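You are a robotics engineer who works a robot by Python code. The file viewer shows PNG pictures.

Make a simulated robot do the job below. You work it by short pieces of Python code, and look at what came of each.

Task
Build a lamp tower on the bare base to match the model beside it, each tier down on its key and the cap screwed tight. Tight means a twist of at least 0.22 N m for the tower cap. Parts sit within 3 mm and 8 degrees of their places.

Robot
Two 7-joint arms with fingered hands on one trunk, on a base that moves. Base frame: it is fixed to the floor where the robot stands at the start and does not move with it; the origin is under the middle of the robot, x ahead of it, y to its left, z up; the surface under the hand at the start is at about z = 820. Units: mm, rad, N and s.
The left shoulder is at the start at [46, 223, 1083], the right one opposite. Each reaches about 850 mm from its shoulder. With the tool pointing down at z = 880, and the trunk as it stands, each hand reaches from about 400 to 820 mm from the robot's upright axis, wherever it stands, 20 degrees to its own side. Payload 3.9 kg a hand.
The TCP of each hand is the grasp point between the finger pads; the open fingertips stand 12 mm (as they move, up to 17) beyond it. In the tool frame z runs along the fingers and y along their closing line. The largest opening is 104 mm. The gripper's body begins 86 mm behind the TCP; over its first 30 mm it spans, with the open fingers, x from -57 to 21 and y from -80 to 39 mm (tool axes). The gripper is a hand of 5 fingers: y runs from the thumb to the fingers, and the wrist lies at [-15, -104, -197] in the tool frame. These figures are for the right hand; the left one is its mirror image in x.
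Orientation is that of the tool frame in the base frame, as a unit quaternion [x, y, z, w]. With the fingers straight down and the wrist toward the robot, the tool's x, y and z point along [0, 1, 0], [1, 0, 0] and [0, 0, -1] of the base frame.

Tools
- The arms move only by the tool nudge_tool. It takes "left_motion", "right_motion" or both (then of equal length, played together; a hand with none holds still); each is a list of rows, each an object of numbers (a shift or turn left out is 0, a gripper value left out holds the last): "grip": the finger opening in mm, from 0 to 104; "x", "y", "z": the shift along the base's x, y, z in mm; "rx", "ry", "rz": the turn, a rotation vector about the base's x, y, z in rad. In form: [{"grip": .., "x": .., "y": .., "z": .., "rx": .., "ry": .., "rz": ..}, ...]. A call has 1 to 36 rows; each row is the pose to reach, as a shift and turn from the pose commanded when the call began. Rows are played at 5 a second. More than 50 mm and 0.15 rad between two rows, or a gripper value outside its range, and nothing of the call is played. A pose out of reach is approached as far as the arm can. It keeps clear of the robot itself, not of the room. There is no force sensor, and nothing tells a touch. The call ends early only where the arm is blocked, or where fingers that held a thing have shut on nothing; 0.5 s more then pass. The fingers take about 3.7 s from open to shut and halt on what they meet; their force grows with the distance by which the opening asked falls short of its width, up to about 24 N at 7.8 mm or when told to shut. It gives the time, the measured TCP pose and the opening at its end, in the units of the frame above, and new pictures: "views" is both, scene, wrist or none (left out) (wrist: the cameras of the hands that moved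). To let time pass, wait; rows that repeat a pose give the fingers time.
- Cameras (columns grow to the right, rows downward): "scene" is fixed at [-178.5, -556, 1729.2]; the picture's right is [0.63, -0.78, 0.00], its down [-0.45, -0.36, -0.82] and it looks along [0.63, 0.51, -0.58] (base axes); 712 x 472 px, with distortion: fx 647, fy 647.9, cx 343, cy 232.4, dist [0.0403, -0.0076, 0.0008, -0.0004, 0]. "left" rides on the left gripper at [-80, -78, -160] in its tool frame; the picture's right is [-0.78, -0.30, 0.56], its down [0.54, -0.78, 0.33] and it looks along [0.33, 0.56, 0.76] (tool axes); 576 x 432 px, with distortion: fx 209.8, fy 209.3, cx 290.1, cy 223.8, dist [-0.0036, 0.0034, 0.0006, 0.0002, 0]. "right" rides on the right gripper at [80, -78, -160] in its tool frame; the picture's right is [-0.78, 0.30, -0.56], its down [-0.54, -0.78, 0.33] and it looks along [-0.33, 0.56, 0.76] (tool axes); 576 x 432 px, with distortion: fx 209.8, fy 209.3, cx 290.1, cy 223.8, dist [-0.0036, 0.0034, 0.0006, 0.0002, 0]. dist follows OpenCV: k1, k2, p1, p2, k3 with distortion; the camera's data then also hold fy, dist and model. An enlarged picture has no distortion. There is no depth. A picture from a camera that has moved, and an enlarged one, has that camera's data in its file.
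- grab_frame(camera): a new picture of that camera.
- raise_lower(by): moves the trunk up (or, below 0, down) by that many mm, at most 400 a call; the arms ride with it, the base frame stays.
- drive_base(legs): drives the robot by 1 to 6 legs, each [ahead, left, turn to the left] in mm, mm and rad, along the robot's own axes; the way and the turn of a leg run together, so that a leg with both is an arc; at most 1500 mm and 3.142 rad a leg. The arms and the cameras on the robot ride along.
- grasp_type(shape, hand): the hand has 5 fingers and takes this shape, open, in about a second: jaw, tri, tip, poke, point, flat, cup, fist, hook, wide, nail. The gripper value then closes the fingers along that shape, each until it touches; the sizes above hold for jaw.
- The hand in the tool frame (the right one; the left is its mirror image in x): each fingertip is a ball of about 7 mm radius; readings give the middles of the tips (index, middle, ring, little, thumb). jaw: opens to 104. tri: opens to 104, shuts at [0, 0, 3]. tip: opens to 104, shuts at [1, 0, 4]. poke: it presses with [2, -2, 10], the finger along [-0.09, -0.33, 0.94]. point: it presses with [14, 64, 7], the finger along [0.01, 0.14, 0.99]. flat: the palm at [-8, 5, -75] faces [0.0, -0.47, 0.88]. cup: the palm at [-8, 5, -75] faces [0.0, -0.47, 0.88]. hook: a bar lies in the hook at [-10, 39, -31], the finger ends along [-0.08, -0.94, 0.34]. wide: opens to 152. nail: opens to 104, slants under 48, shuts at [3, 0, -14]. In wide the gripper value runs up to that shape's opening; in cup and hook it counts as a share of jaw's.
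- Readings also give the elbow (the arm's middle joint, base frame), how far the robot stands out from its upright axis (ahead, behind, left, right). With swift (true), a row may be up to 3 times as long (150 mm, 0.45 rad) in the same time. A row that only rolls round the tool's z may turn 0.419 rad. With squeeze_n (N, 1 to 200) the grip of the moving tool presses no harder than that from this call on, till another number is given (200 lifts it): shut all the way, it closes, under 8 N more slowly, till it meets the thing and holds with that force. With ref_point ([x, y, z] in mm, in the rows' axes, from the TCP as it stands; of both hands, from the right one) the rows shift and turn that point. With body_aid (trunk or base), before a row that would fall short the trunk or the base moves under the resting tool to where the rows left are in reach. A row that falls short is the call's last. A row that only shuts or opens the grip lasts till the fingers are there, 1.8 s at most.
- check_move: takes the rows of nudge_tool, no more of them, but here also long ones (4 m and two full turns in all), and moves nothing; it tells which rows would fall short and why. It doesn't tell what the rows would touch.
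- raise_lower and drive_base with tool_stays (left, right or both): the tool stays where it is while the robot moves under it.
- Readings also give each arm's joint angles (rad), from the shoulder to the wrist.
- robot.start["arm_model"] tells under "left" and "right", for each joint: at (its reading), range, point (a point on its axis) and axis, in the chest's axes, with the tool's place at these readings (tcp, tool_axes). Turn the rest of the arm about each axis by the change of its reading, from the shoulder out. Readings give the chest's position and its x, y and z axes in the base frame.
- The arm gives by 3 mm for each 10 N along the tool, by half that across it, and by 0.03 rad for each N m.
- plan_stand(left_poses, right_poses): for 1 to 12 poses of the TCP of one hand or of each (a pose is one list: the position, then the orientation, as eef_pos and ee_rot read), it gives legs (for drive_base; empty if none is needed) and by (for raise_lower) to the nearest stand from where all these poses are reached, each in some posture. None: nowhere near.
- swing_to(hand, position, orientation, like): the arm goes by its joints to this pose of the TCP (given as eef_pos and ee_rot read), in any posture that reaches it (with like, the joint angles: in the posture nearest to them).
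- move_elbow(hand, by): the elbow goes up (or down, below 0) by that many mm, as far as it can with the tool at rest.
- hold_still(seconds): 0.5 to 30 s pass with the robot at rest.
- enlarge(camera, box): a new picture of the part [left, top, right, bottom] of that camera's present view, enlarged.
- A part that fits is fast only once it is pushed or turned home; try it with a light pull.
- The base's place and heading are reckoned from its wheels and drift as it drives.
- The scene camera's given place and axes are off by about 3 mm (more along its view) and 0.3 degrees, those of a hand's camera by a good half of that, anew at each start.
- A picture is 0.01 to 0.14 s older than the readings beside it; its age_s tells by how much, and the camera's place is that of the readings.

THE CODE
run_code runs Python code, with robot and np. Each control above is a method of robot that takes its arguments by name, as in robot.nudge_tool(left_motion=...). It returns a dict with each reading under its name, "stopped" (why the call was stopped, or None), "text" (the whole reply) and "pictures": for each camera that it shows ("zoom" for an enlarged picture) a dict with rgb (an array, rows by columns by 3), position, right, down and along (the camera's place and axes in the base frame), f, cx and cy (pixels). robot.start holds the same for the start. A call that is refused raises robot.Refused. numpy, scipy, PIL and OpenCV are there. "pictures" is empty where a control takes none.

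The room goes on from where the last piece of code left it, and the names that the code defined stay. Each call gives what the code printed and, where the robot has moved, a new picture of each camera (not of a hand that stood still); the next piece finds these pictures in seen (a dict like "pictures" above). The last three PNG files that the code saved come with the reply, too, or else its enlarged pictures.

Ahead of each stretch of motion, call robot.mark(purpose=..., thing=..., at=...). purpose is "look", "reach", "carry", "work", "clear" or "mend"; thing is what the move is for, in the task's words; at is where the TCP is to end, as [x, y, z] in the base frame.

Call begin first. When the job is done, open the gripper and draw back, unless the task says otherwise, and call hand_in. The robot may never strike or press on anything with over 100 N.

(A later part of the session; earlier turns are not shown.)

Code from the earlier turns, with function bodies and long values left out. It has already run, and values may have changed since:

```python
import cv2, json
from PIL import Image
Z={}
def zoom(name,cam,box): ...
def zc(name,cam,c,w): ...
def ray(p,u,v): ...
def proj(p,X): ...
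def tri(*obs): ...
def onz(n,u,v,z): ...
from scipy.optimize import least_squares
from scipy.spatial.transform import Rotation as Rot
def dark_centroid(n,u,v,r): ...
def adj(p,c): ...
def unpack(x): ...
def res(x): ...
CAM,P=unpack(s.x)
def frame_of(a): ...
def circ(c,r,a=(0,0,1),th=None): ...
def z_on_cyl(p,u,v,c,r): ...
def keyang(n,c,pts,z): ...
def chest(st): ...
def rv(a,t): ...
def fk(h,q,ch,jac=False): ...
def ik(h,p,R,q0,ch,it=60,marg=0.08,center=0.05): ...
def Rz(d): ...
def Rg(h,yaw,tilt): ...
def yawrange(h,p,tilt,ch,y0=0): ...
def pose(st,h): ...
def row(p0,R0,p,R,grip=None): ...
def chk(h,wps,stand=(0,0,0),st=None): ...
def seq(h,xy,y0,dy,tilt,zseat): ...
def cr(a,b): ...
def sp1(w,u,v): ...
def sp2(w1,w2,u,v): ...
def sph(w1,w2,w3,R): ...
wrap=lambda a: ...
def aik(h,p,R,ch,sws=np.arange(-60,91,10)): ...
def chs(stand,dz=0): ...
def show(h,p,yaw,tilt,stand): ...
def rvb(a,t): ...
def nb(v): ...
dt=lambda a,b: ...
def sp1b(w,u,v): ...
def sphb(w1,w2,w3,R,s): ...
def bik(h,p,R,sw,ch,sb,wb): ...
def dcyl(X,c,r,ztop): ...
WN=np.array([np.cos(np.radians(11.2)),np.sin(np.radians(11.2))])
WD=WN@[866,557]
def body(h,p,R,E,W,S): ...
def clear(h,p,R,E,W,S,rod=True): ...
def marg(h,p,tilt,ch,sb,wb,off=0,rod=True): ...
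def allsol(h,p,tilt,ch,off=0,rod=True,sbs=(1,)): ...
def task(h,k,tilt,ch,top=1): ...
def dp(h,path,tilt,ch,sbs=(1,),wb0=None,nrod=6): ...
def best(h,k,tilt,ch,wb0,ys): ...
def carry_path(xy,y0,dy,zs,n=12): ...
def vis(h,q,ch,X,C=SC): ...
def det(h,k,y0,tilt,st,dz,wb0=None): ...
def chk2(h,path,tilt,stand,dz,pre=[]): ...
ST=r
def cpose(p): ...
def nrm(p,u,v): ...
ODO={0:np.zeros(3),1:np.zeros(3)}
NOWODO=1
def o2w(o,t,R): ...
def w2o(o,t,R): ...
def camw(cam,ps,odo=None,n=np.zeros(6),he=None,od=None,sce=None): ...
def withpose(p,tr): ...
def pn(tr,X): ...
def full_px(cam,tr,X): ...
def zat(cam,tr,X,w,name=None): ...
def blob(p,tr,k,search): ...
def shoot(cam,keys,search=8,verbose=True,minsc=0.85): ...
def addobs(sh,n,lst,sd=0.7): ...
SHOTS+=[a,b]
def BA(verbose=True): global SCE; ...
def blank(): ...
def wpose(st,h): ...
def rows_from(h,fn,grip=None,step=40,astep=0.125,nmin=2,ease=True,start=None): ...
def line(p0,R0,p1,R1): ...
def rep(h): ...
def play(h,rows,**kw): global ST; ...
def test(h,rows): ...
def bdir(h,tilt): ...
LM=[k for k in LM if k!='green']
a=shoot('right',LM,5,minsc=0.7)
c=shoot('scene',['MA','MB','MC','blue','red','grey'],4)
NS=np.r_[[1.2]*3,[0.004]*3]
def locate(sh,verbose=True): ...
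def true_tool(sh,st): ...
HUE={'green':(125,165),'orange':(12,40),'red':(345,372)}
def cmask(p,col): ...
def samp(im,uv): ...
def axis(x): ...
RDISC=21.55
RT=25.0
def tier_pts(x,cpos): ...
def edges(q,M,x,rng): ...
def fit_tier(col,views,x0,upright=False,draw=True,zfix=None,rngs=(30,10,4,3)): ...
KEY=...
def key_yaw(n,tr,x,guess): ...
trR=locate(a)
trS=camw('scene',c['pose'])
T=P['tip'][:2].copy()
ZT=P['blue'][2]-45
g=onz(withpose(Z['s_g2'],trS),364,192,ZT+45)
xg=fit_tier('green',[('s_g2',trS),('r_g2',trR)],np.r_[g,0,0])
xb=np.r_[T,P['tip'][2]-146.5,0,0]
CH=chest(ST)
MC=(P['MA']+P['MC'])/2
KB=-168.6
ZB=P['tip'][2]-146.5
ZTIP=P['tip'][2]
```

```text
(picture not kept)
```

```python
def bez(pts,R0,R1,rs=lambda s:s):
    w=Rot.from_matrix(R1@R0.T).as_rotvec(); pts=np.array(pts,float)
    def f(s):
        q=pts
        while len(q)>1: q=q[:-1]*(1-s)+q[1:]*s
        return q[0],Rot.from_rotvec(w*rs(s)).as_matrix()@R0
    return f
Rgr=Rg('right',32,26); pg=np.r_[xg[:2],ZT+35]-Rgr@bdir('right',26)*1.8
p0,R0_=true_tool(a,ST)
rows=rows_from('right',bez([p0,np.r_[pg[:2],p0[2]+4],np.r_[pg[:2],p0[2]],pg],R0_,Rgr,lambda s:min(1,s*1.6)),step=20)
robot.mark(purpose='reach',thing='green tier',at=pg.tolist())
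if test('right',rows): play('right',rows,squeeze_n=12)
def in_hand(x,tool,h,tilt):
    p,R=tool; a_=axis(x); q=x[:3]+a_*((p-x[:3])@a_); l=R.T@(q-p); ax=R.T@a_; s=1 if h=='right' else -1
    print('in hand: b %.1f y %.1f top above tcp %.1f; axis tilt %.1f roll %.1f'%(l@bdir(h,tilt),l[1],(x[:3]-p)@a_,np.degrees(np.arctan2(s*ax[0],-ax[2])),np.degrees(np.arcsin(ax[1]))))
a=shoot('right',LM,7,minsc=0.7);trR=locate(a);zat('right',trR,xg[:3]-[0,0,10],110,'r_t');zat('scene',trS,xg[:3]+[0,0,10],110,'s_t')
x=fit_tier('green',[('r_t',trR),('s_t',trS)],xg);in_hand(x,true_tool(a,ST),'right',26)
```

```text
8 rows: every row is in reach
right t 10.0 stop None p [620.4  82.5 852.3] yaw 31.6 tilt 26.2 roll -0.1 grip 75.4 q [1.18, 0.703, -1.44, 1.607, -1.723, 0.679, -2.712] elbow [380.4, -286.1, 1069.2] chest [98.2, 132.0, 1178.0]
["right joints allow a turn about the tool's z of: [2.793, 0.0]"]
right A:0.36(-8.2,-5.6) B:0.70(-0.3,0.3) C:0.71(-0.6,0.4) D:0.83(-0.4,0.3) MA:0.93(-0.6,-0.4) MB:0.88(-0.7,-0.4) MC:0.96(-0.7,-0.1) blue:0.95(-0.1,1.0) grey:0.93(-0.6,0.5) red:0.98(-0.6,0.8)
locate right 9 pts; n [ 1.3 -0.8  0.1] [ 1.9  3.8 -0.1] maxres 1.6
green ['r_t', 's_t'] n [68, 42] medres 0.22px top [619.18  84.32 861.79] lean deg [0.1  0.03] bottom [619.1   84.29 816.79] sd [0.03 0.03 0.07] [0.11 0.17]
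in hand: b 2.9 y -0.4 top above tcp 9.5; axis tilt 26.4 roll -0.1
at 10 s; pictures: scene, right, r_t.png, s_t.png
```

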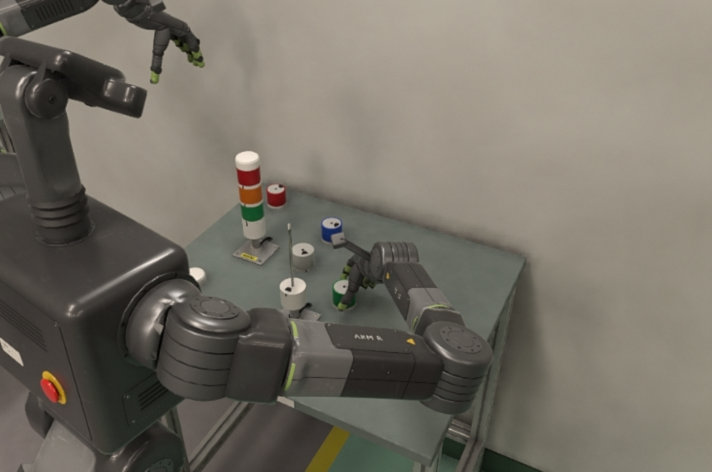

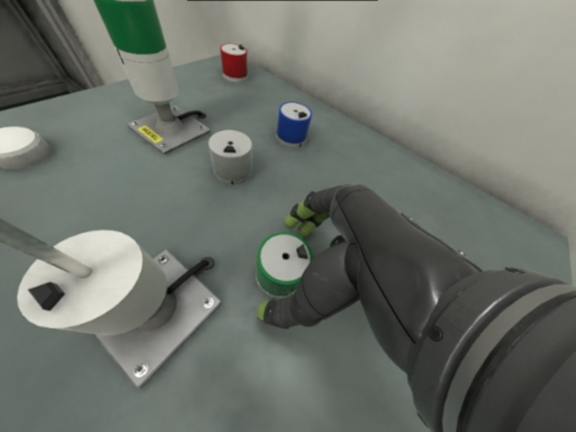

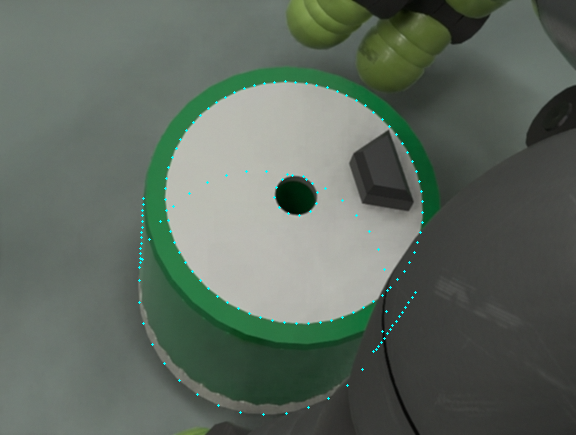

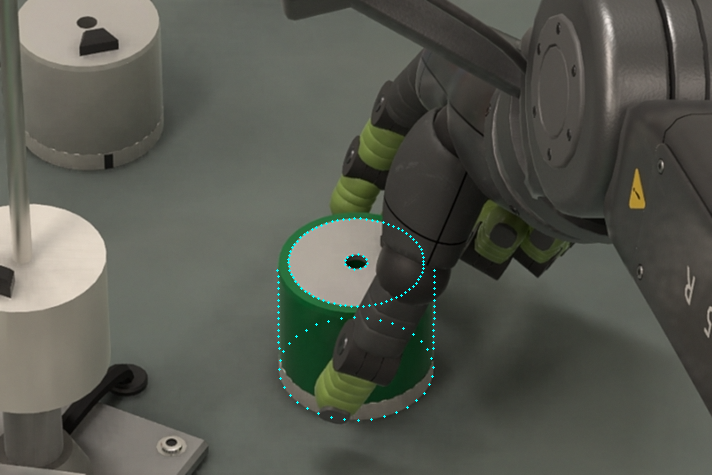

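```python
SHOTS.append(a)
play('right',[{'grip':38}],squeeze_n=12);print(ST['right_fingertips'])
a=shoot('right',LM,5,minsc=0.7,verbose=False);trR=locate(a);zat('right',trR,xg[:3]-[0,0,10],110,'r_t');zat('scene',trS,xg[:3]+[0,0,10],110,'s_t')
x=fit_tier('green',[('r_t',trR),('s_t',trS)],xg);in_hand(x,true_tool(a,ST),'right',26);print(key_yaw('r_t',trR,x,-24))
p=zat('right',trR,x[:3]+[0,0,50],230,'r_w');im=np.asarray(p['rgb']).astype('uint8').copy()
for hh in range(0,103,6):
    for u in proj(withpose(p,trR),circ(x[:3]+[0,0,hh],3)[::6]): cv2.circle(im,tuple(int(v) for v in u),1,(255,0,255),-1)
Image.fromarray(im).save('r_w.png')
```

```text
right t 11.6 stop None p [620.4  82.5 852.5] yaw 31.6 tilt 26.2 roll -0.1 grip 40.5 q [1.18, 0.703, -1.44, 1.607, -1.724, 0.679, -2.71] elbow [380.4, -286.1, 1069.2] chest [98.2, 132.0, 1178.0]
["right joints allow a turn about the tool's z of: [2.793, 0.0]"]
[[9.0, 27.2, 4.3], [-9.2, 27.2, 3.7], [-24.9, -6.7, -61.5], [-36.3, -7.5, -66.6], [-0.2, -30.8, 2.5]]
locate right 9 pts; n [ 1.3 -0.9 -0.3] [ 1.6  3.9 -0.5] maxres 1.5
green ['r_t', 's_t'] n [65, 40] medres 0.21px top [619.05  83.89 861.93] lean deg [ 0.42 -0.05] bottom [618.72  83.93 816.93] sd [0.04 0.03 0.08] [0.12 0.18]
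in hand: b 2.8 y -0.7 top above tcp 9.9; axis tilt 26.1 roll 0.1
(-24.7, 1.0)
at 12 s; pictures: scene, right, r_t.png, s_t.png, r_w.png
```

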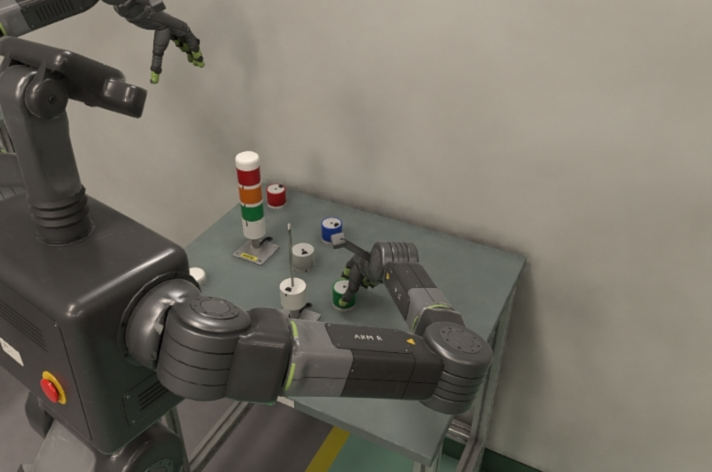

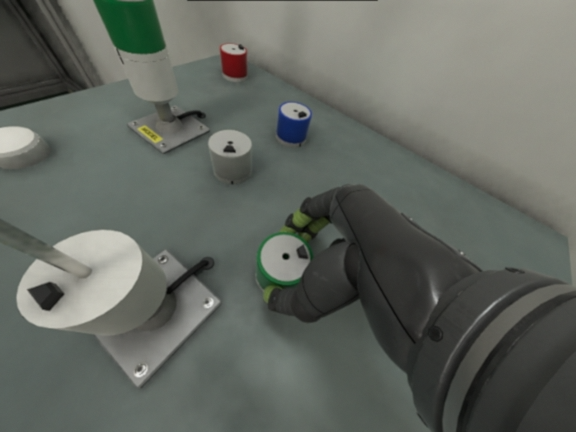

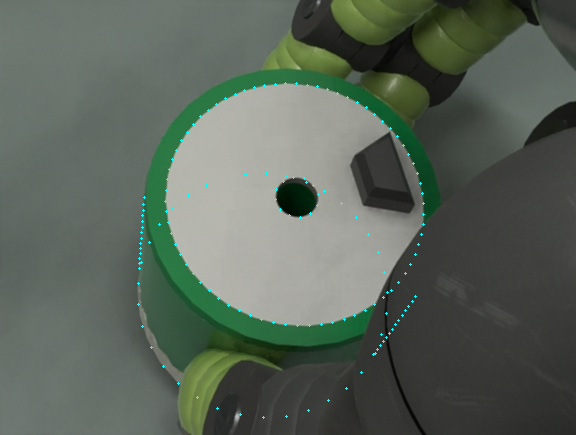

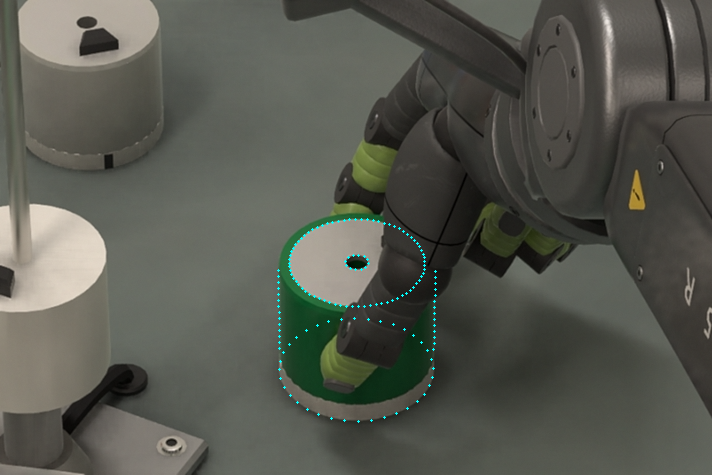

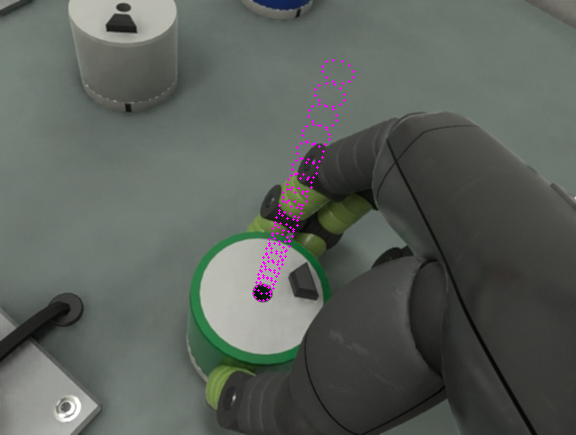

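```python
def tier_frame(x,ky): return x[:3]-45*axis(x),np.array(frame_of(axis(x))).T@Rz(ky)
def target(tool,obj,pb,ky):
    D=Rz(ky)@obj[1].T; return np.array(pb,float)+D@(tool[0]-obj[0]),D@tool[1]
def sm(s,a=0,b=1): s=np.clip((s-a)/(b-a),0,1); return s*s*(3-2*s)
def turnpath(pts,R0,R1,dyaw,ys):
    w=Rot.from_matrix((Rz(dyaw)@R0).T@R1).as_rotvec(); f=bez(pts,R0,R0)
    return lambda s:(f(s)[0],Rz(dyaw*ys(s))@R0@Rot.from_rotvec(w*ys(s)).as_matrix())
OBST={'model':(MC[:2],26,ZT+252),'rod':(T,4,ZTIP),'base':(T,26,ZB+5),'grey':(P['grey'][:2],26,ZT+50),'blue':(P['blue'][:2],26,ZT+50),'red':(P['red'][:2],26,ZT+50),'orange':(P['orange'][:2],26,ZT+50),'cap':(P['cap'][:2],27,ZT+21)}
def path_clear(h,fn,held=None,opening=50,skip=(),q0=None,center=0.02):
    q=np.array(ST[h+'_joint angles'] if q0 is None else q0); ch=o2w(ODO[NOWODO],*chest(ST)); out={}; s_=1 if h=='right' else -1; emax=0
    for s in np.linspace(0,1,41):
        p,R=fn(s); q,e=ik(h,p,R,q,ch,center=center); emax=max(emax,e); pts=fk(h,q,ch)[2]
        B=[(X[0],r) for X,r in body(h,p[None],R[None],pts[3][None],pts[5][None],pts[1][None])]; o=opening/2+7
        B+=[(p+R@(np.array(X)*[s_,1,1]),r) for X,r in[((9,o,4),10),((-9,o,4),10),((0,-o,3),11),((0,o+12,-25),20),((0,-o-8,-25),13),((-35,8,-35),24)]]
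        if held is not None: B+=[(p+R@X,0) for X in held]
        for i,(X,r) in enumerate(B):
            for k,(c,rr,zt) in OBST.items():
                if k not in skip: out[k]=min(out.get(k,(1e9,)),(round(float(dcyl(X,c,rr,zt)-r)),i,round(float(s),2)))
            out['wall']=min(out.get('wall',(1e9,)),(round(float(WD-X[:2]@WN-r)),i,round(float(s),2)))
    print('clear',{k:v for k,v in out.items() if v[0]<90},'ikerr %.1f'%emax,'q end',q.round(2)); return q
def heldpts(tool,obj,hh=45): return [tool[1].T@(X-tool[0]) for z in(0,hh) for r in(25,12) for X in circ(obj[0]+z*obj[1][:,2],r,obj[1][:,2])[::6]]
tool=true_tool(a,ST);obj=tier_frame(x,-24.6)
pt,Rt=target(tool,obj,np.r_[T,ZTIP+11],KB);print(pt)
p0=tool[0]
fn=turnpath([p0,p0+[0,0,130],np.r_[p0[:2],pt[2]+25],np.r_[(p0[:2]+pt[:2])/2,pt[2]+35],pt],tool[1],Rt,-144,lambda s:sm(s,0.05,1.0))
path_clear('right',fn,heldpts(tool,obj))
rows=rows_from('right',fn,grip=30,step=35);test('right',rows);blank()
```

```text
[ 509.021  127.123 1104.808]
clear {'rod': (14, 35, 1.0), 'base': (62, 19, 0.15)} ikerr 0.2 q end [ 2.32 -0.17 -2.    1.53 -1.01  1.91  0.37]
24 rows: every row is in reach
at 12 s; pictures: scene, blank.png
```

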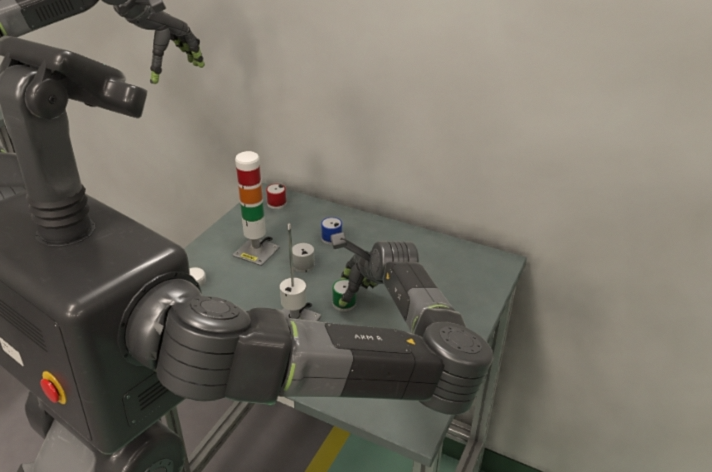

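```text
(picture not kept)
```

```python
robot.mark(purpose='carry',thing='green tier',at=[pt[0],pt[1],ZB+35])
play('right',rows);print(ST['right_fingertips'])
a=shoot('right',LM,8,minsc=0.7);trR=locate(a)
x0=np.r_[T,ZTIP+56,0,0]
zat('right',trR,np.r_[T,ZT+60],130,'r_w');zat('right',trR,x0[:3]-[0,0,10],110,'r_t');zat('scene',trS,x0[:3]-[0,0,35],110,'s_t')
x=fit_tier('green',[('r_t',trR)],x0);in_hand(x,true_tool(a,ST),'right',26);print(key_yaw('r_t',trR,x,KB),'tip',P['tip'])
```

```text
right t 17.5 stop None p [ 507.1  128.1 1103.3] yaw -112.2 tilt 25.9 roll 0.4 grip 41.4 q [2.229, -0.126, -1.897, 1.545, -1.089, 2.004, 0.426] elbow [406.6, -31.1, 1358.9] chest [98.8, 132.9, 1176.1]
["right joints allow a turn about the tool's z of: [2.967, -3.316]"]
[[9.0, 27.2, 4.3], [-9.2, 27.2, 3.7], [-25.1, -3.6, -64.7], [-36.9, -5.5, -69.9], [-0.2, -30.8, 2.5]]
right A:0.80(-0.6,-2.1) B:0.47(1.4,0.3) C:0.66(-1.3,-2.6) D:0.71(-0.8,-1.7) blue:0.96(-1.3,-2.0) grey:0.98(-0.9,-1.9) orange:0.07(2.0,3.2)
locate right 4 pts; n [-0.1  0.6  0.6] [ 2.9 -1.7  0. ] maxres 1.2
green ['r_t'] n [52] medres 0.35px top [ 509.95  127.93 1110.96] lean deg [2.03 2.45] bottom [ 508.36  126.01 1066.03] sd [0.05 0.27 0.61] [0.3  0.58]
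in hand: b 2.7 y 0.6 top above tcp 7.4; axis tilt 26.9 roll -2.8
(-170.2, 0.9) tip [ 511.88   126.748 1058.745]
at 18 s; pictures: scene, right, r_w.png, s_t.png, r_t.png
```

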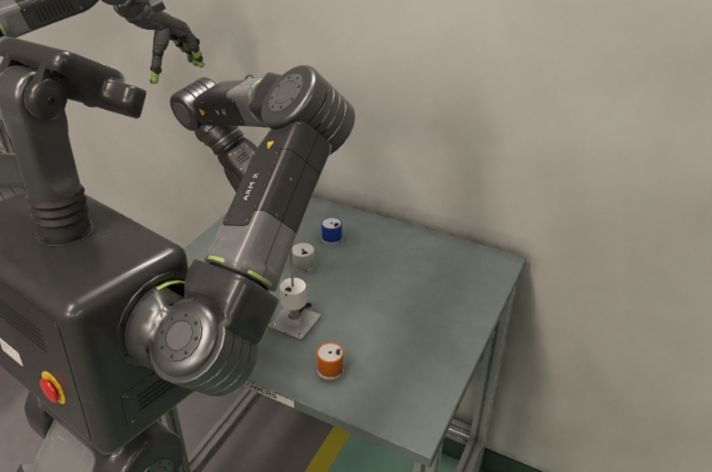

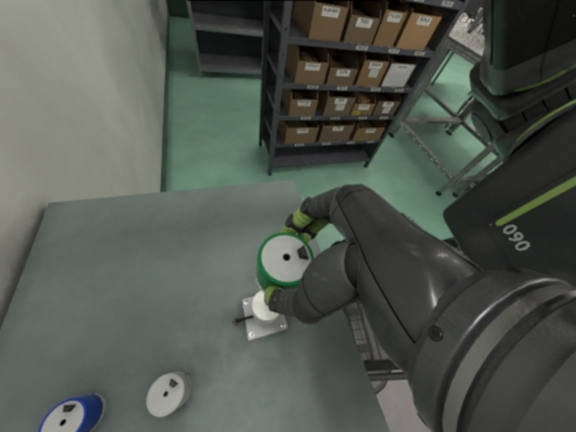

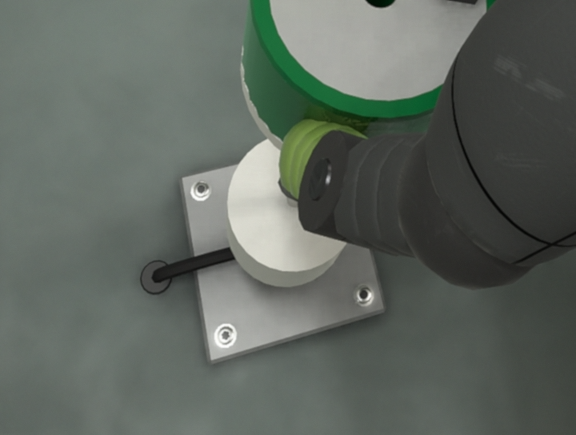

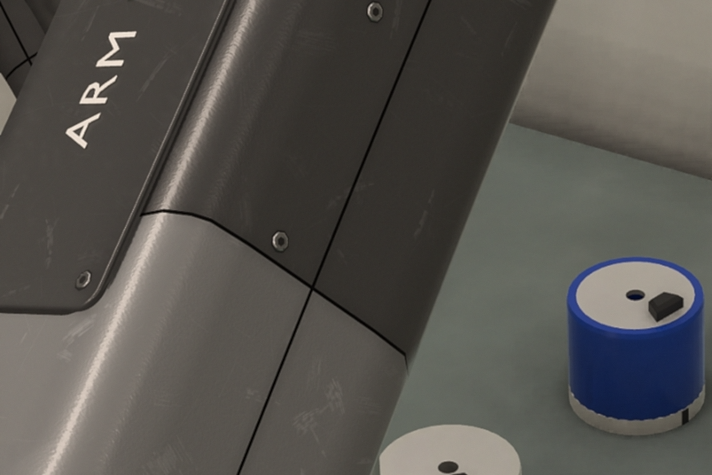

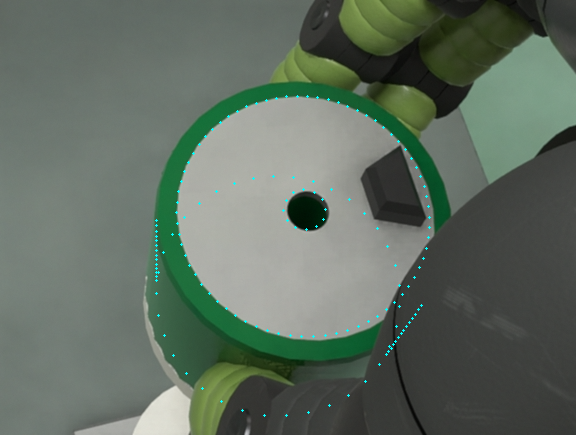

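```python
REL=(tool[1].T@(obj[0]-tool[0]),tool[1].T@obj[1])
def predict(tool):
    b=tool[0]+tool[1]@REL[0]; F=tool[1]@REL[1]; a_=F[:,2]; return np.r_[b+45*a_,a_[:2]/a_[2]],np.degrees(np.arctan2(F[1,0],F[0,0]))
a=shoot('right',['A','C','D','blue','grey'],4,minsc=0.6);trR=locate(a);tool=true_tool(a,ST)
x0,ky=predict(tool);print(x0,ky)
x=fit_tier('green',[('r_t',trR)],x0,rngs=(8,4,3));in_hand(x,tool,'right',26);print(key_yaw('r_t',trR,x,KB))
ch=o2w(ODO[1],*chest(ST))
for z in(1103,1080,947):
  for s in aik('right',[509,127,z],Rt,ch,np.arange(30,81,10)):
    if s['q'][5]>0: print(z,s['sw'],s['q'].round(2),s['E'].round(),vis('right',s['q'],ch,np.r_[T,z-30]))
```

```text
right A:0.80(-0.6,-2.1) C:0.66(-1.3,-2.6) D:0.71(-0.8,-1.7) blue:0.96(-1.3,-2.0) grey:0.98(-0.9,-1.8)
locate right 5 pts; n [-0.3 -0.3  0.1] [ 4.9 -2.4  0.3] maxres 3.0
[ 510.229  128.314 1112.909    0.003   -0.001] -168.42456496799008
green ['r_t'] n [66] medres 0.13px top [ 510.11  129.42 1114.47] lean deg [-0.83  0.55] bottom [ 510.76  128.98 1069.47] sd [0.03 0.09 0.2 ] [0.22 0.22]
in hand: b 2.5 y -1.7 top above tcp 11.5; axis tilt 24.9 roll -0.1
(-167.9, 0.99)
1103 40 [ 2.22 -0.12 -1.9   1.54 -1.09  2.    0.43] [ 410.  -26. 1356.] -14
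1103 50 [ 2.33 -0.17 -2.01  1.54 -1.    1.89  0.36] [ 388.  -13. 1381.] -1
1103 60 [ 2.44 -0.22 -2.12  1.54 -0.9   1.79  0.29] [ 363.    3. 1401.] -1
1103 70 [ 2.54 -0.29 -2.22  1.54 -0.79  1.7   0.2 ] [ 337.   23. 1416.] -1
1103 80 [ 2.63 -0.37 -2.32  1.54 -0.68  1.61  0.11] [ 310.   44. 1425.] -1
1080 40 [ 2.19 -0.14 -1.93  1.56 -1.11  1.96  0.46] [ 416.  -22. 1347.] -12
1080 50 [ 2.3  -0.18 -2.04  1.56 -1.01  1.85  0.39] [ 394.   -8. 1372.] -5
1080 60 [ 2.41 -0.24 -2.14  1.56 -0.91  1.75  0.32] [ 370.    9. 1392.] -2
1080 70 [ 2.51 -0.31 -2.25  1.56 -0.8   1.65  0.23] [ 344.   29. 1407.] -2
1080 80 [ 2.6  -0.39 -2.34  1.56 -0.68  1.56  0.14] [ 317.   51. 1417.] -2
947 30 [ 1.86 -0.17 -2.01  1.57 -1.34  1.88  0.61] [ 455.  -11. 1248.] -17
947 40 [ 1.97 -0.23 -2.11  1.57 -1.23  1.75  0.58] [ 441.    5. 1277.] -7
947 50 [ 2.07 -0.29 -2.21  1.57 -1.12  1.64  0.53] [ 424.   24. 1303.] -7
947 60 [ 2.17 -0.37 -2.31  1.57 -1.    1.52  0.47] [ 404.   46. 1323.] -7
at 18 s; pictures: r_t.png
```

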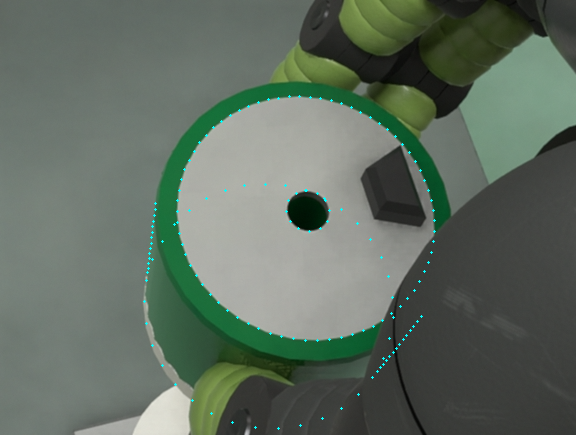

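```python
ST=robot.move_elbow(hand='right',by=50);rep('right')
a=shoot('right',['A','C','D','blue','grey'],4,minsc=0.6);trR=locate(a);tool=true_tool(a,ST)
x0,ky=predict(tool)
zat('right',trR,np.r_[T,ZT+20],80,'r_w');zat('right',trR,x0[:3]-[0,0,10],110,'r_t');zat('scene',trS,x0[:3]-[0,0,35],110,'s_t')
x=fit_tier('green',[('r_t',trR)],x0,rngs=(8,4,3));in_hand(x,tool,'right',26);print(key_yaw('r_t',trR,x,KB))
print([(k,(o*Z['r_w']['f']+[Z['r_w']['cx'],Z['r_w']['cy']]).round(1)) for k,o,s in a['obs'][:3]])
```

```text
right t 18.7 stop None p [ 507.6  126.8 1103.6] yaw -112.2 tilt 25.9 roll 0.4 grip 41.4 q [2.473, -0.243, -2.152, 1.548, -0.864, 1.761, 0.258] elbow [350.7, 5.3, 1410.2] chest [98.7, 132.9, 1176.3]
right A:0.82(-1.5,-2.2) C:0.65(-1.7,-2.7) D:0.71(-1.6,-1.7) blue:0.97(-1.6,-1.7) grey:0.98(-1.5,-1.7)
locate right 5 pts; n [ 0.6  0.1 -0.6] [ 4.2 -2.2 -0.6] maxres 2.7
green ['r_t'] n [66] medres 0.15px top [ 509.62  128.83 1113.95] lean deg [-0.97  0.48] bottom [ 510.38  128.45 1068.96] sd [0.03 0.09 0.21] [0.22 0.21]
in hand: b 0.7 y -1.5 top above tcp 11.4; axis tilt 24.8 roll 0.1
(-167.6, 0.99)
[('A', array([418.9, 312.8])), ('C', array([155.5, 139.5])), ('D', array([194.7, 380.7]))]
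at 19 s; pictures: scene, r_w.png, s_t.png, r_t.png
```

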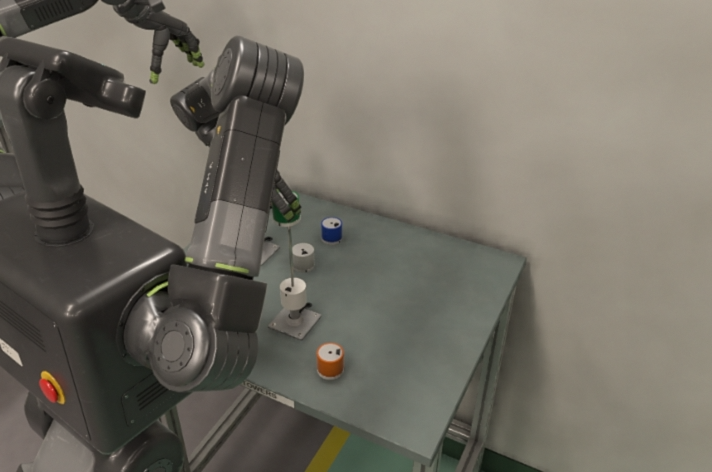

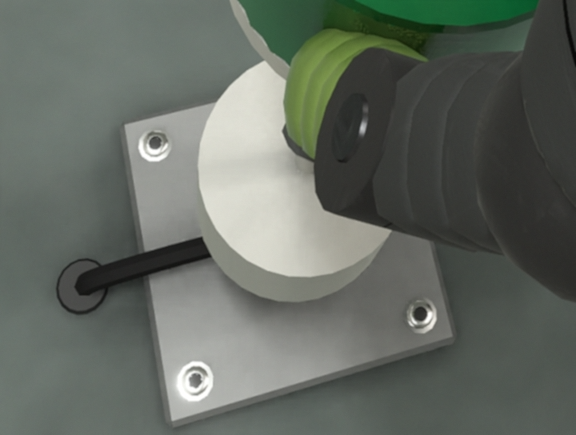

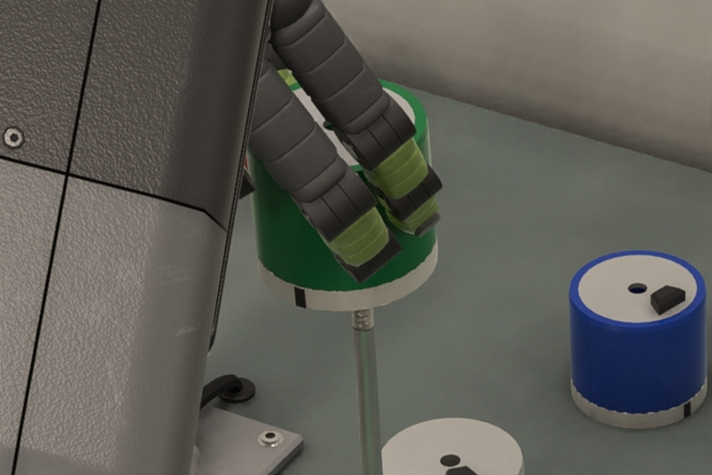

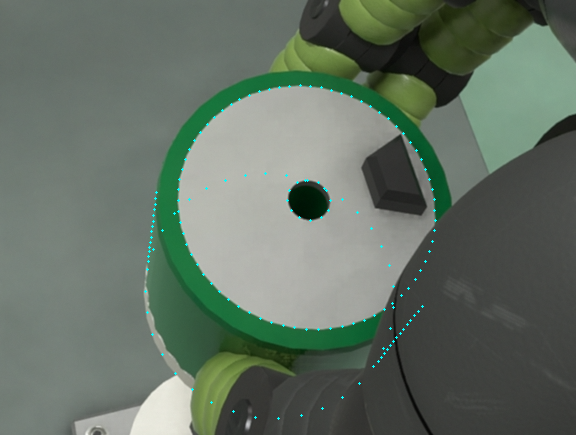

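```python
MOUNT={}
for h in('left','right'):
    p,R=pose(robot.start,h);t,C=cpose(robot.start['pictures'][h]);MOUNT[h]=(R.T@(t-p),R.T@C)
def true_tool(sh,st=None):
    t,C=camw(sh['cam'],sh['pose'],sh['odo'],sh['n'],he={sh['cam']:np.zeros(6)}); m=MOUNT[sh['cam']]; R=C@m[1].T; return t-R@m[0],R
RB=25.1
def tier_pts(x,cpos):
    c=x[:3];a=axis(x); A=circ(c,RDISC,a); Ai=circ(c,RDISC+0.5,a)
    v=cpos-c; v=v-a*(a@v); d=np.linalg.norm(v); v/=d; w=cr(a,v); L=[A];Li=[Ai];Tn=[np.roll(A,-1,0)-np.roll(A,1,0)]
    for s in(1,-1):
        e=v*RT/d+s*w*np.sqrt(max(0,1-(RT/d)**2)); Q=c+RT*e-np.outer(np.linspace(3,36,14),a); L.append(Q);Li.append(Q-0.5*e);Tn.append(np.tile(a,(14,1)))
    th=np.linspace(-1,1,32)*np.arccos(min(1,RT/d))*0.97; e=np.outer(np.cos(th),v)+np.outer(np.sin(th),w); Q=c-45*a+RB*e
    L.append(Q);Li.append(Q+0.5*a-0.02*e);Tn.append(np.cross(a,e))
    return np.vstack(L),np.vstack(Li),np.vstack(Tn)
USERIM=True
def edges(q,M,x,rng):
    X,Xi,Tn=tier_pts(x,q['position']); u=proj(q,X); t=nb(proj(q,X+0.1*Tn)-u); n=np.c_[-t[:,1],t[:,0]]; n*=np.sign(dt(n,proj(q,Xi)-u))[:,None]
    im=np.asarray(q['rgb']).astype(np.float32); ss=np.arange(-rng,rng+.1,0.5); UV=u[:,None]+ss[None,:,None]*n[:,None]; m=samp(M,UV)>0.5; g=samp(cv2.GaussianBlur(im[...,0],(0,0),0.8),UV); out=[]
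    for i in range(len(u) if USERIM else 100):
        if i<100:
            j=np.where(~m[i,:-1]&m[i,1:])[0]
            if not len(j): continue
            s0=ss[j[np.abs(ss[j]).argmin()]]+.25
        else: s0=ss[np.diff(g[i]).argmax()]+.25
        s2=s0+np.arange(-3,3.01,0.25); uv=u[i]+s2[:,None]*n[i]
        if uv.min()<1 or uv[:,0].max()>im.shape[1]-2 or uv[:,1].max()>im.shape[0]-2: continue
        pr=samp(im,uv[None])[0]; c0=pr[:3].mean(0);c1=pr[-3:].mean(0)
        if i<72 and (c0.min()<90 or c0.min()/c0.max()<0.7): continue
        if i>=100 and (c1.min()<80 or c1.min()/c1.max()<0.75 or c1[0]<c0[0]+12): continue
        if np.linalg.norm(c1-c0)<20: continue
        tt=np.clip((pr-c0)@(c1-c0)/((c1-c0)@(c1-c0)),0,1); out.append((i,u[i]+n[i]*(s2[-1]+.125-tt.sum()*.25),n[i]))
    return out
x1=fit_tier('green',[('r_t',trR)],x,rngs=(4,3))
x=fit_tier('green',[('r_t',trR),('s_t',trS)],x1,rngs=(8,4,3));tool=true_tool(a);in_hand(x,tool,'right',26)
q=withpose(Z['s_t'],trS);print('rod px predicted',proj(q,[np.r_[T,ZTIP-10],np.r_[T,ZTIP-40]]))
im=np.asarray(q['rgb']).astype(float)
for v in(320,345,400): print(v,im[v-1:v+2,346:384,0].mean(0).round())
print(np.sqrt(np.diag(np.linalg.inv(a['J'].T@a['J'])))*[1,1,1,1e3,1e3,1e3])
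```

```text
green ['r_t'] n [75] medres 0.15px top [ 509.62  128.85 1114.  ] lean deg [-1.07  0.48] bottom [ 510.46  128.47 1069.01] sd [0.02 0.05 0.12] [0.08 0.14]
green ['r_t', 's_t'] n [76, 34] medres 0.41px top [ 509.73  129.29 1115.11] lean deg [-0.62 -0.63] bottom [ 510.21  129.79 1070.11] sd [0.02 0.03 0.05] [0.12 0.1 ]
in hand: b 2.0 y 0.4 top above tcp 11.8; axis tilt 25.5 roll 0.8
rod px predicted [[362.957 322.029]
 [368.193 407.998]]
320 [ 90.  90.  90.  90.  91.  94. 107. 107.  90.  80.  81.  84.  86.  93.  98.  94.  92.  94.  99. 105. 109. 108. 109. 116. 123. 129. 132. 117.  95.  92.  92.
  92.  92.  92.  93.  92.  92.  92.]
345 [92. 93. 92. 93. 93. 93. 94. 94. 89. 87. 88. 83. 79. 77. 78. 79. 81. 81. 81. 80. 79. 80. 80. 79. 80. 81. 82. 84. 85. 95. 99. 98. 97. 97. 97. 97. 97. 98.]
400 [100. 101. 101. 101. 101. 101. 101. 101. 101. 101. 103. 103.  97.  91.  84.  81.  79.  78.  80.  83.  85.  85.  83.  82.  80.  80.  81.  81.  83.  83.  82.
  82.  93. 101. 101. 101. 101. 102.]
[0.732 0.977 0.333 2.189 1.623 0.61 ]
at 19 s; pictures: r_t.png, s_t.png
```

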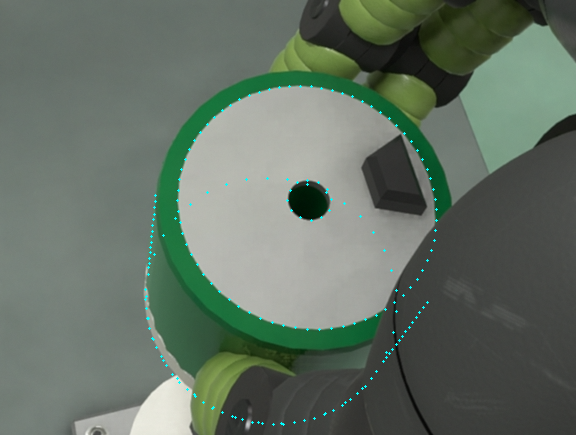

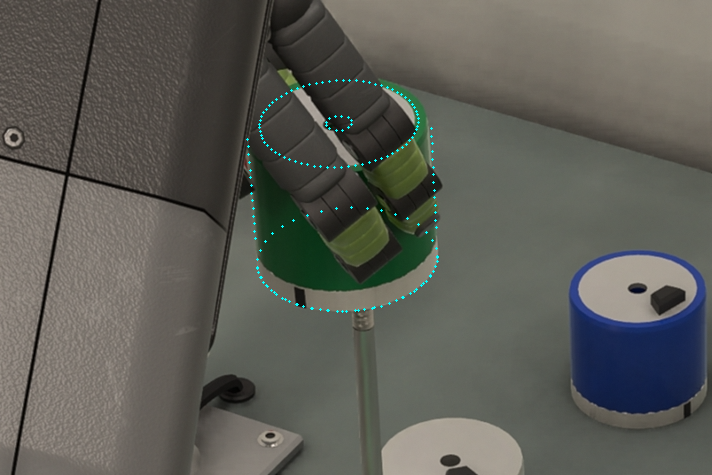

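```python
def fit_joint(col,views,x0,rngs=(6,3,3),draw=True):
    """views: (zoom name, shot or None for scene)"""
    shs=[]
    for n,s in views:
        if s is not None and not any(s is k for k in shs): shs.append(s)
    z=np.concatenate([x0]+[s['n'] for s in shs]); Ms=[cmask(Z[n],col) for n,_ in views]
    def cams(z):
        trs=[camw(s['cam'],s['pose'],s['odo'],z[5+6*i:11+6*i]) for i,s in enumerate(shs)]
        return trs,[withpose(Z[n],camw('scene',cpose(Z[n])) if s is None else trs[[s is k for k in shs].index(True)]) for n,s in views]
    for rng in rngs:
        E=[edges(q,M,z[:5],rng) for q,M in zip(cams(z)[1],Ms)]
        def f(z):
            trs,qs=cams(z); r=[z[3:5]/0.1]
            for q,e in zip(qs,E):
                if e: r.append(dt(proj(q,tier_pts(z[:5],q['position'])[0][[k[0] for k in e]])-np.array([k[1] for k in e]),np.array([k[2] for k in e]))/0.7)
            for i,s in enumerate(shs):
                r+=[(pn(trs[i],P[k])-o)/(sd*2) for k,o,sd in s['obs']]+[z[5+6*i:11+6*i]/NS]
            return np.concatenate(r)
        s=least_squares(f,z,loss='cauchy',f_scale=max(1.5,rng/2),x_scale=np.concatenate([[1,1,1,.02,.02]]+[NS]*len(shs))); z=s.x
    x=z[:5]; sd=np.sqrt(np.diag(np.linalg.pinv(s.jac.T@s.jac))); b=x[:3]-45*axis(x)
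    for i,k in enumerate(shs): k['n']=z[5+6*i:11+6*i]
    print(col,[len(e) for e in E],'medres %.2fpx'%(np.median(np.abs(s.fun))*.7),'bottom-rod',(b[:2]-T).round(2),'top-rod',(x[:2]-T).round(2),'bottom z %.1f'%b[2],'lean',np.degrees(x[3:5]).round(2),'sd',sd[:3].round(2),'n',[(k['n']*[1,1,1,1e3,1e3,1e3]).round(1) for k in shs])
    if draw:
        for (n,_),q in zip(views,cams(z)[1]):
            im=np.asarray(q['rgb']).astype('uint8').copy()
            for u in proj(q,tier_pts(x,q['position'])[0][::2]): cv2.circle(im,tuple(int(round(v)) for v in u),1,(0,255,255),-1)
            Image.fromarray(im).save(n+'.png')
    return x
trof=lambda s:camw(s['cam'],s['pose'],s['odo'],s['n'])
x=fit_joint('green',[('r_t',a),('s_t',None)],x1);tool=true_tool(a);in_hand(x,tool,'right',26)
ky=key_yaw('r_t',trof(a),x,KB);print(ky, 'mark',z_on_cyl(withpose(Z['s_t'],trS),300,297,x[:3]-42*axis(x),25.3))
blank()
```

```text
green [75, 35] medres 0.14px bottom-rod [-1.49  3.1 ] top-rod [-2.32  3.68] bottom z 1069.7 lean [-1.05  0.75] sd [0.22 0.22 0.19] n [array([ 0.6,  2.6, -0.4, -1.5, -2.2, -1.2])]
in hand: b 2.2 y 1.0 top above tcp 10.7; axis tilt 24.7 roll 0.0
(-167.6, 0.99) mark (np.float64(1072.6), np.float64(-167.3))
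at 19 s; pictures: r_t.png, s_t.png, blank.png
```

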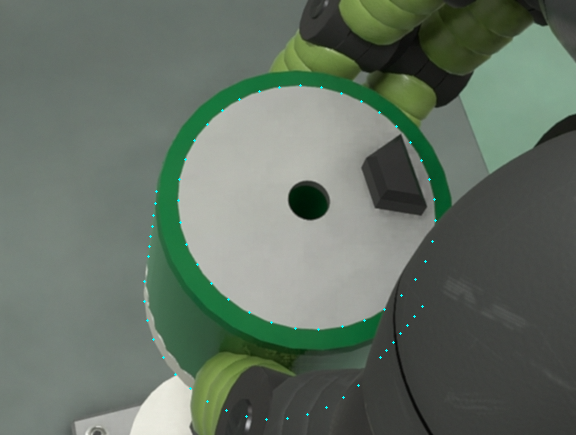

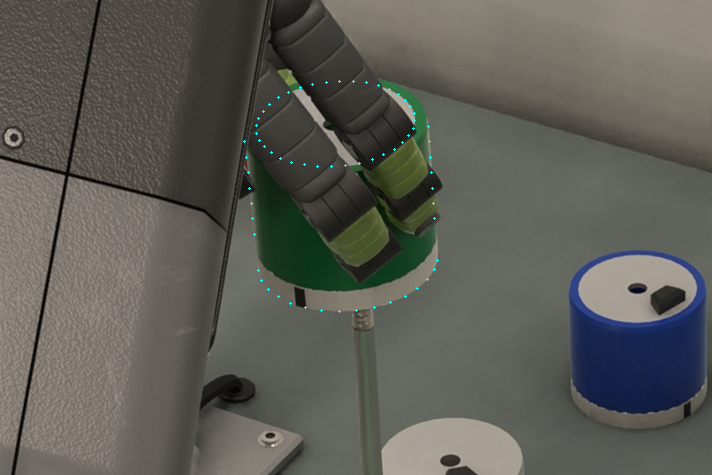

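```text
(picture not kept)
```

```python
CUR={}
def measure(h,col,keys,scene=True,x0=None,other=None,rngs=(10,4,3,3),show=True,search=5):
    global REL
    a=shoot(h,keys,search,minsc=0.6,verbose=False);tr=locate(a)
    xp,ky=predict(true_tool(a)); xp=xp if x0 is None else x0
    zat(h,tr,xp[:3]-[0,0,10],110,'h_t'); views=[('h_t',a)]
    x=fit_tier(col,[('h_t',tr)],xp,rngs=rngs,draw=False)
    if scene: zat('scene',trS,xp[:3]-[0,0,35],110,'s_t'); views.append(('s_t',None))
    if other is not None: zat(other['cam'],trof(other),xp[:3]-[0,0,25],96,'o_t'); views.append(('o_t',other))
    x=fit_joint(col,views,x,draw=show); tool=true_tool(a); k=key_yaw('h_t',trof(a),x,ky); print('key',k,'predicted %.1f'%ky)
    obj=tier_frame(x,k[0] if k[1]>0.75 else ky); REL=(tool[1].T@(obj[0]-tool[0]),tool[1].T@obj[1]); in_hand(x,tool,h,TILT)
    CUR.update(a=a,x=x,tool=tool,obj=obj); return x
def goto(h,zb,step=10,nmin=3,dxy=(0,0),ky=None,**kw):
    pt,Rt=target(CUR['tool'],CUR['obj'],np.r_[T+dxy,zb],KB if ky is None else ky)
    rows=rows_from(h,line(*CUR['tool'],pt,Rt),step=step,nmin=nmin)
    return test(h,rows) and play(h,rows,**kw)
TILT=26;obj=tier_frame(x,-167.6);REL=(tool[1].T@(obj[0]-tool[0]),tool[1].T@obj[1]);CUR.update(tool=tool,obj=obj)
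goto('right',ZTIP+3)
x=measure('right','green',['A','C','D','blue','grey'])
```

```text
3 rows: every row is in reach
right t 19.8 stop None p [ 510.4  125.4 1094.8] yaw -113.0 tilt 24.6 roll 0.0 grip 41.4 q [2.388, -0.197, -2.101, 1.543, -0.923, 1.805, 0.307] elbow [373.0, -9.8, 1394.8] chest [97.9, 133.7, 1178.5]
["right joints allow a turn about the tool's z of: [2.967, -3.142]"]
locate right 4 pts; n [ 0.8  0.1 -0.2] [ 4.8 -2.  -0.9] maxres 2.6
green ['h_t'] n [74] medres 0.16px top [ 513.74  126.2  1105.7 ] lean deg [-0.28 -0.43] bottom [ 513.95  126.53 1060.7 ] sd [0.03 0.05 0.12] [0.07 0.14]
green [74, 35] medres 0.18px bottom-rod [2.26 0.75] top-rod [2.12 0.51] bottom z 1061.4 lean [-0.17 -0.3 ] sd [0.41 0.39 0.36] n [array([ 1.3,  1.8,  0.1,  1.1, -0.7, -1.8])]
key (-169.1, 0.99) predicted -168.4
in hand: b 2.4 y 1.0 top above tcp 10.8; axis tilt 24.7 roll 0.3
at 20 s; pictures: scene, right, h_t.png, s_t.png
```

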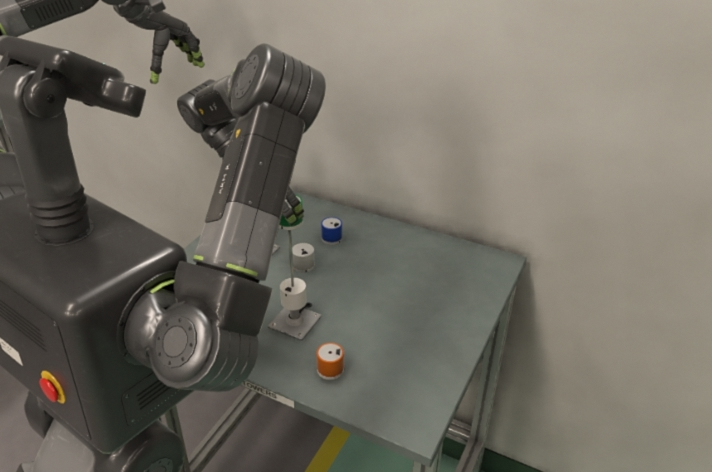

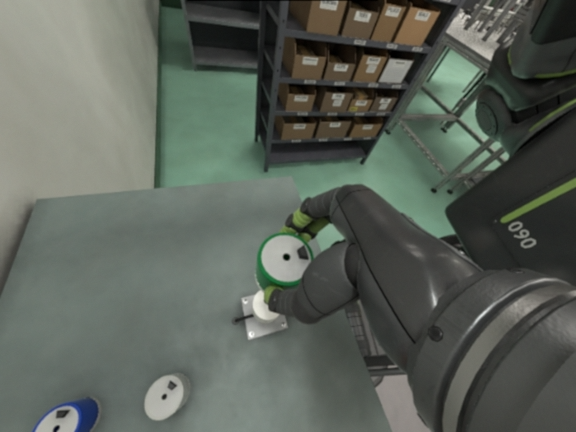

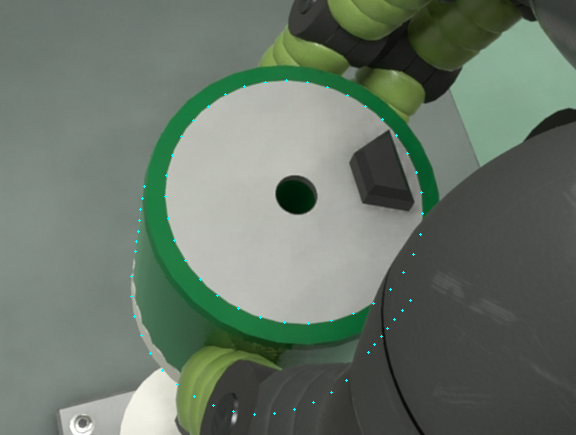

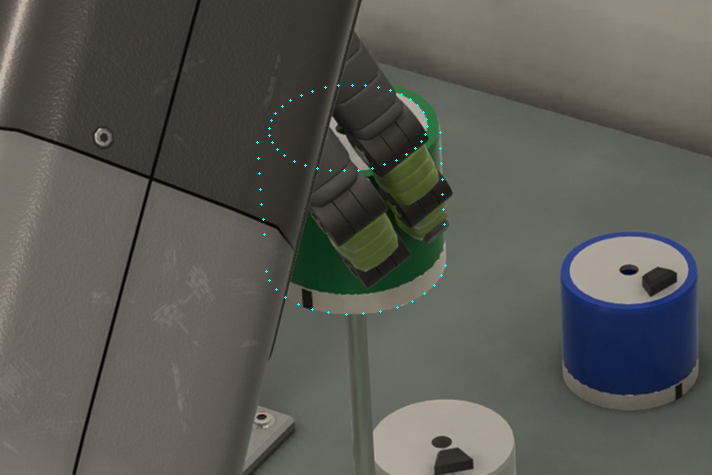

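```python
goto('right',ZTIP+1,nmin=2)
x=measure('right','green',['A','C','D','blue','grey']);print([o[0] for o in CUR['a']['obs']],CUR['tool'][0])
```

```text
2 rows: every row is in reach
right t 20.6 stop None p [ 509.1  125.4 1092.3] yaw -113.0 tilt 24.4 roll 0.4 grip 41.4 q [2.342, -0.175, -2.054, 1.546, -0.962, 1.852, 0.34] elbow [382.0, -15.6, 1383.1] chest [98.2, 133.5, 1178.2]
["right joints allow a turn about the tool's z of: [2.967, -3.316]"]
locate right 4 pts; n [0.7 0.4 0.5] [ 4.4 -2.4 -0.9] maxres 1.7
green ['h_t'] n [74] medres 0.16px top [ 511.82  125.59 1104.21] lean deg [ 0.37 -0.17] bottom [ 511.52  125.73 1059.21] sd [0.03 0.05 0.12] [0.08 0.15]
green [74, 33] medres 0.16px bottom-rod [-0.41  0.01] top-rod [-0.14  0.11] bottom z 1059.5 lean [0.35 0.12] sd [0.38 0.36 0.34] n [array([ 0.7,  2.4,  0.6, -0.1, -2.5, -1.8])]
key (-169.0, 0.99) predicted -169.0
in hand: b 2.4 y 1.0 top above tcp 10.7; axis tilt 24.6 roll 0.2
['A', 'C', 'D', 'grey'] [ 509.808  128.689 1093.821]
at 21 s; pictures: scene, h_t.png, s_t.png
```

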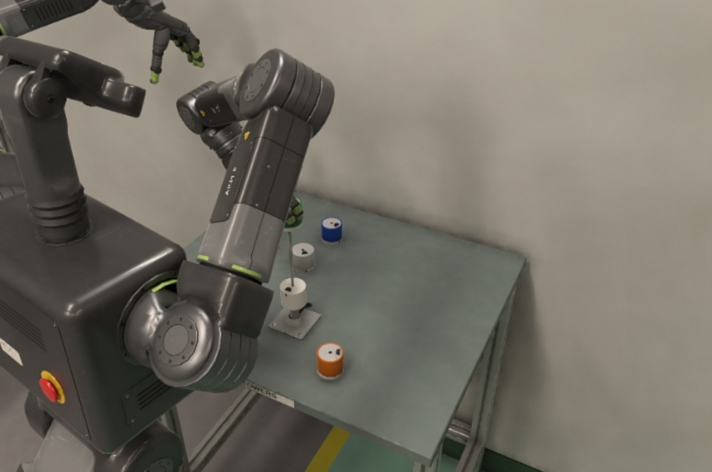

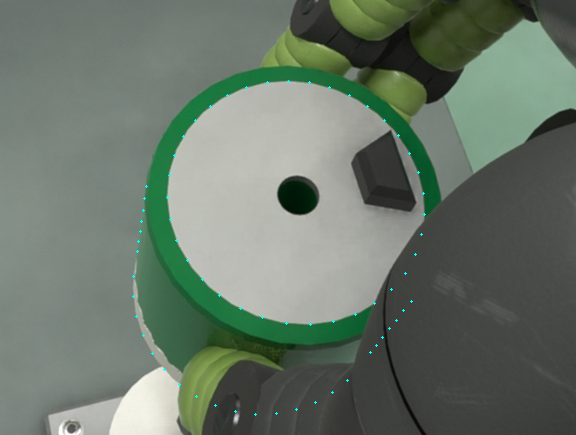

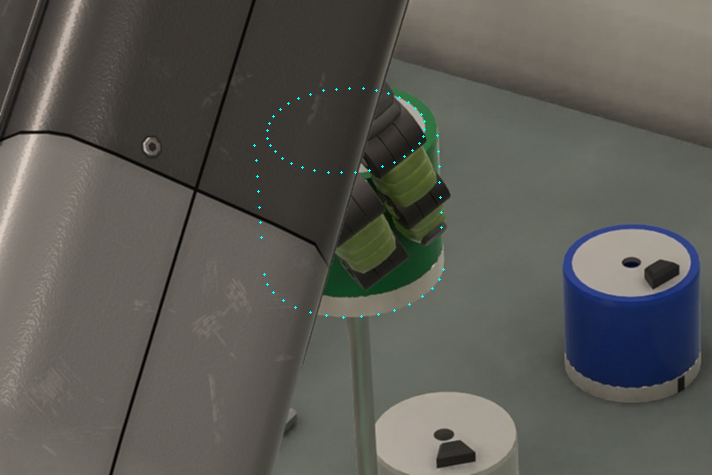

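```python
goto('right',ZTIP-7,nmin=3)
x=measure('right','green',['A','C','D','blue','grey']);print([o[0] for o in CUR['a']['obs']],CUR['tool'][0])
```

```text
3 rows: every row is in reach
right t 21.5 stop None p [ 507.6  123.8 1085.8] yaw -112.5 tilt 24.8 roll 0.1 grip 41.4 q [2.269, -0.14, -1.988, 1.567, -1.035, 1.897, 0.398] elbow [397.8, -28.2, 1367.1] chest [98.3, 133.8, 1178.1]
["right joints allow a turn about the tool's z of: [2.967, -3.316]"]
locate right 4 pts; n [ 0.6  0.5 -0.4] [ 4.5 -2.2 -1.1] maxres 1.6
green ['h_t'] n [75] medres 0.16px top [ 510.81  124.99 1097.17] lean deg [-0.73 -0.32] bottom [ 511.38  125.24 1052.17] sd [0.03 0.05 0.12] [0.09 0.15]
green [75, 10] medres 0.18px bottom-rod [-0.4  -0.49] top-rod [-0.92 -0.59] bottom z 1052.7 lean [-0.66 -0.12] sd [0.42 0.4  0.36] n [array([ 0.9,  2.4, -0.2,  0.3, -1.4, -2. ])]
key (-168.7, 0.99) predicted -168.4
in hand: b 2.5 y 0.9 top above tcp 10.8; axis tilt 24.1 roll 0.4
['A', 'C', 'D', 'grey'] [ 509.134  127.986 1086.932]
at 21 s; pictures: scene, right, h_t.png, s_t.png
```

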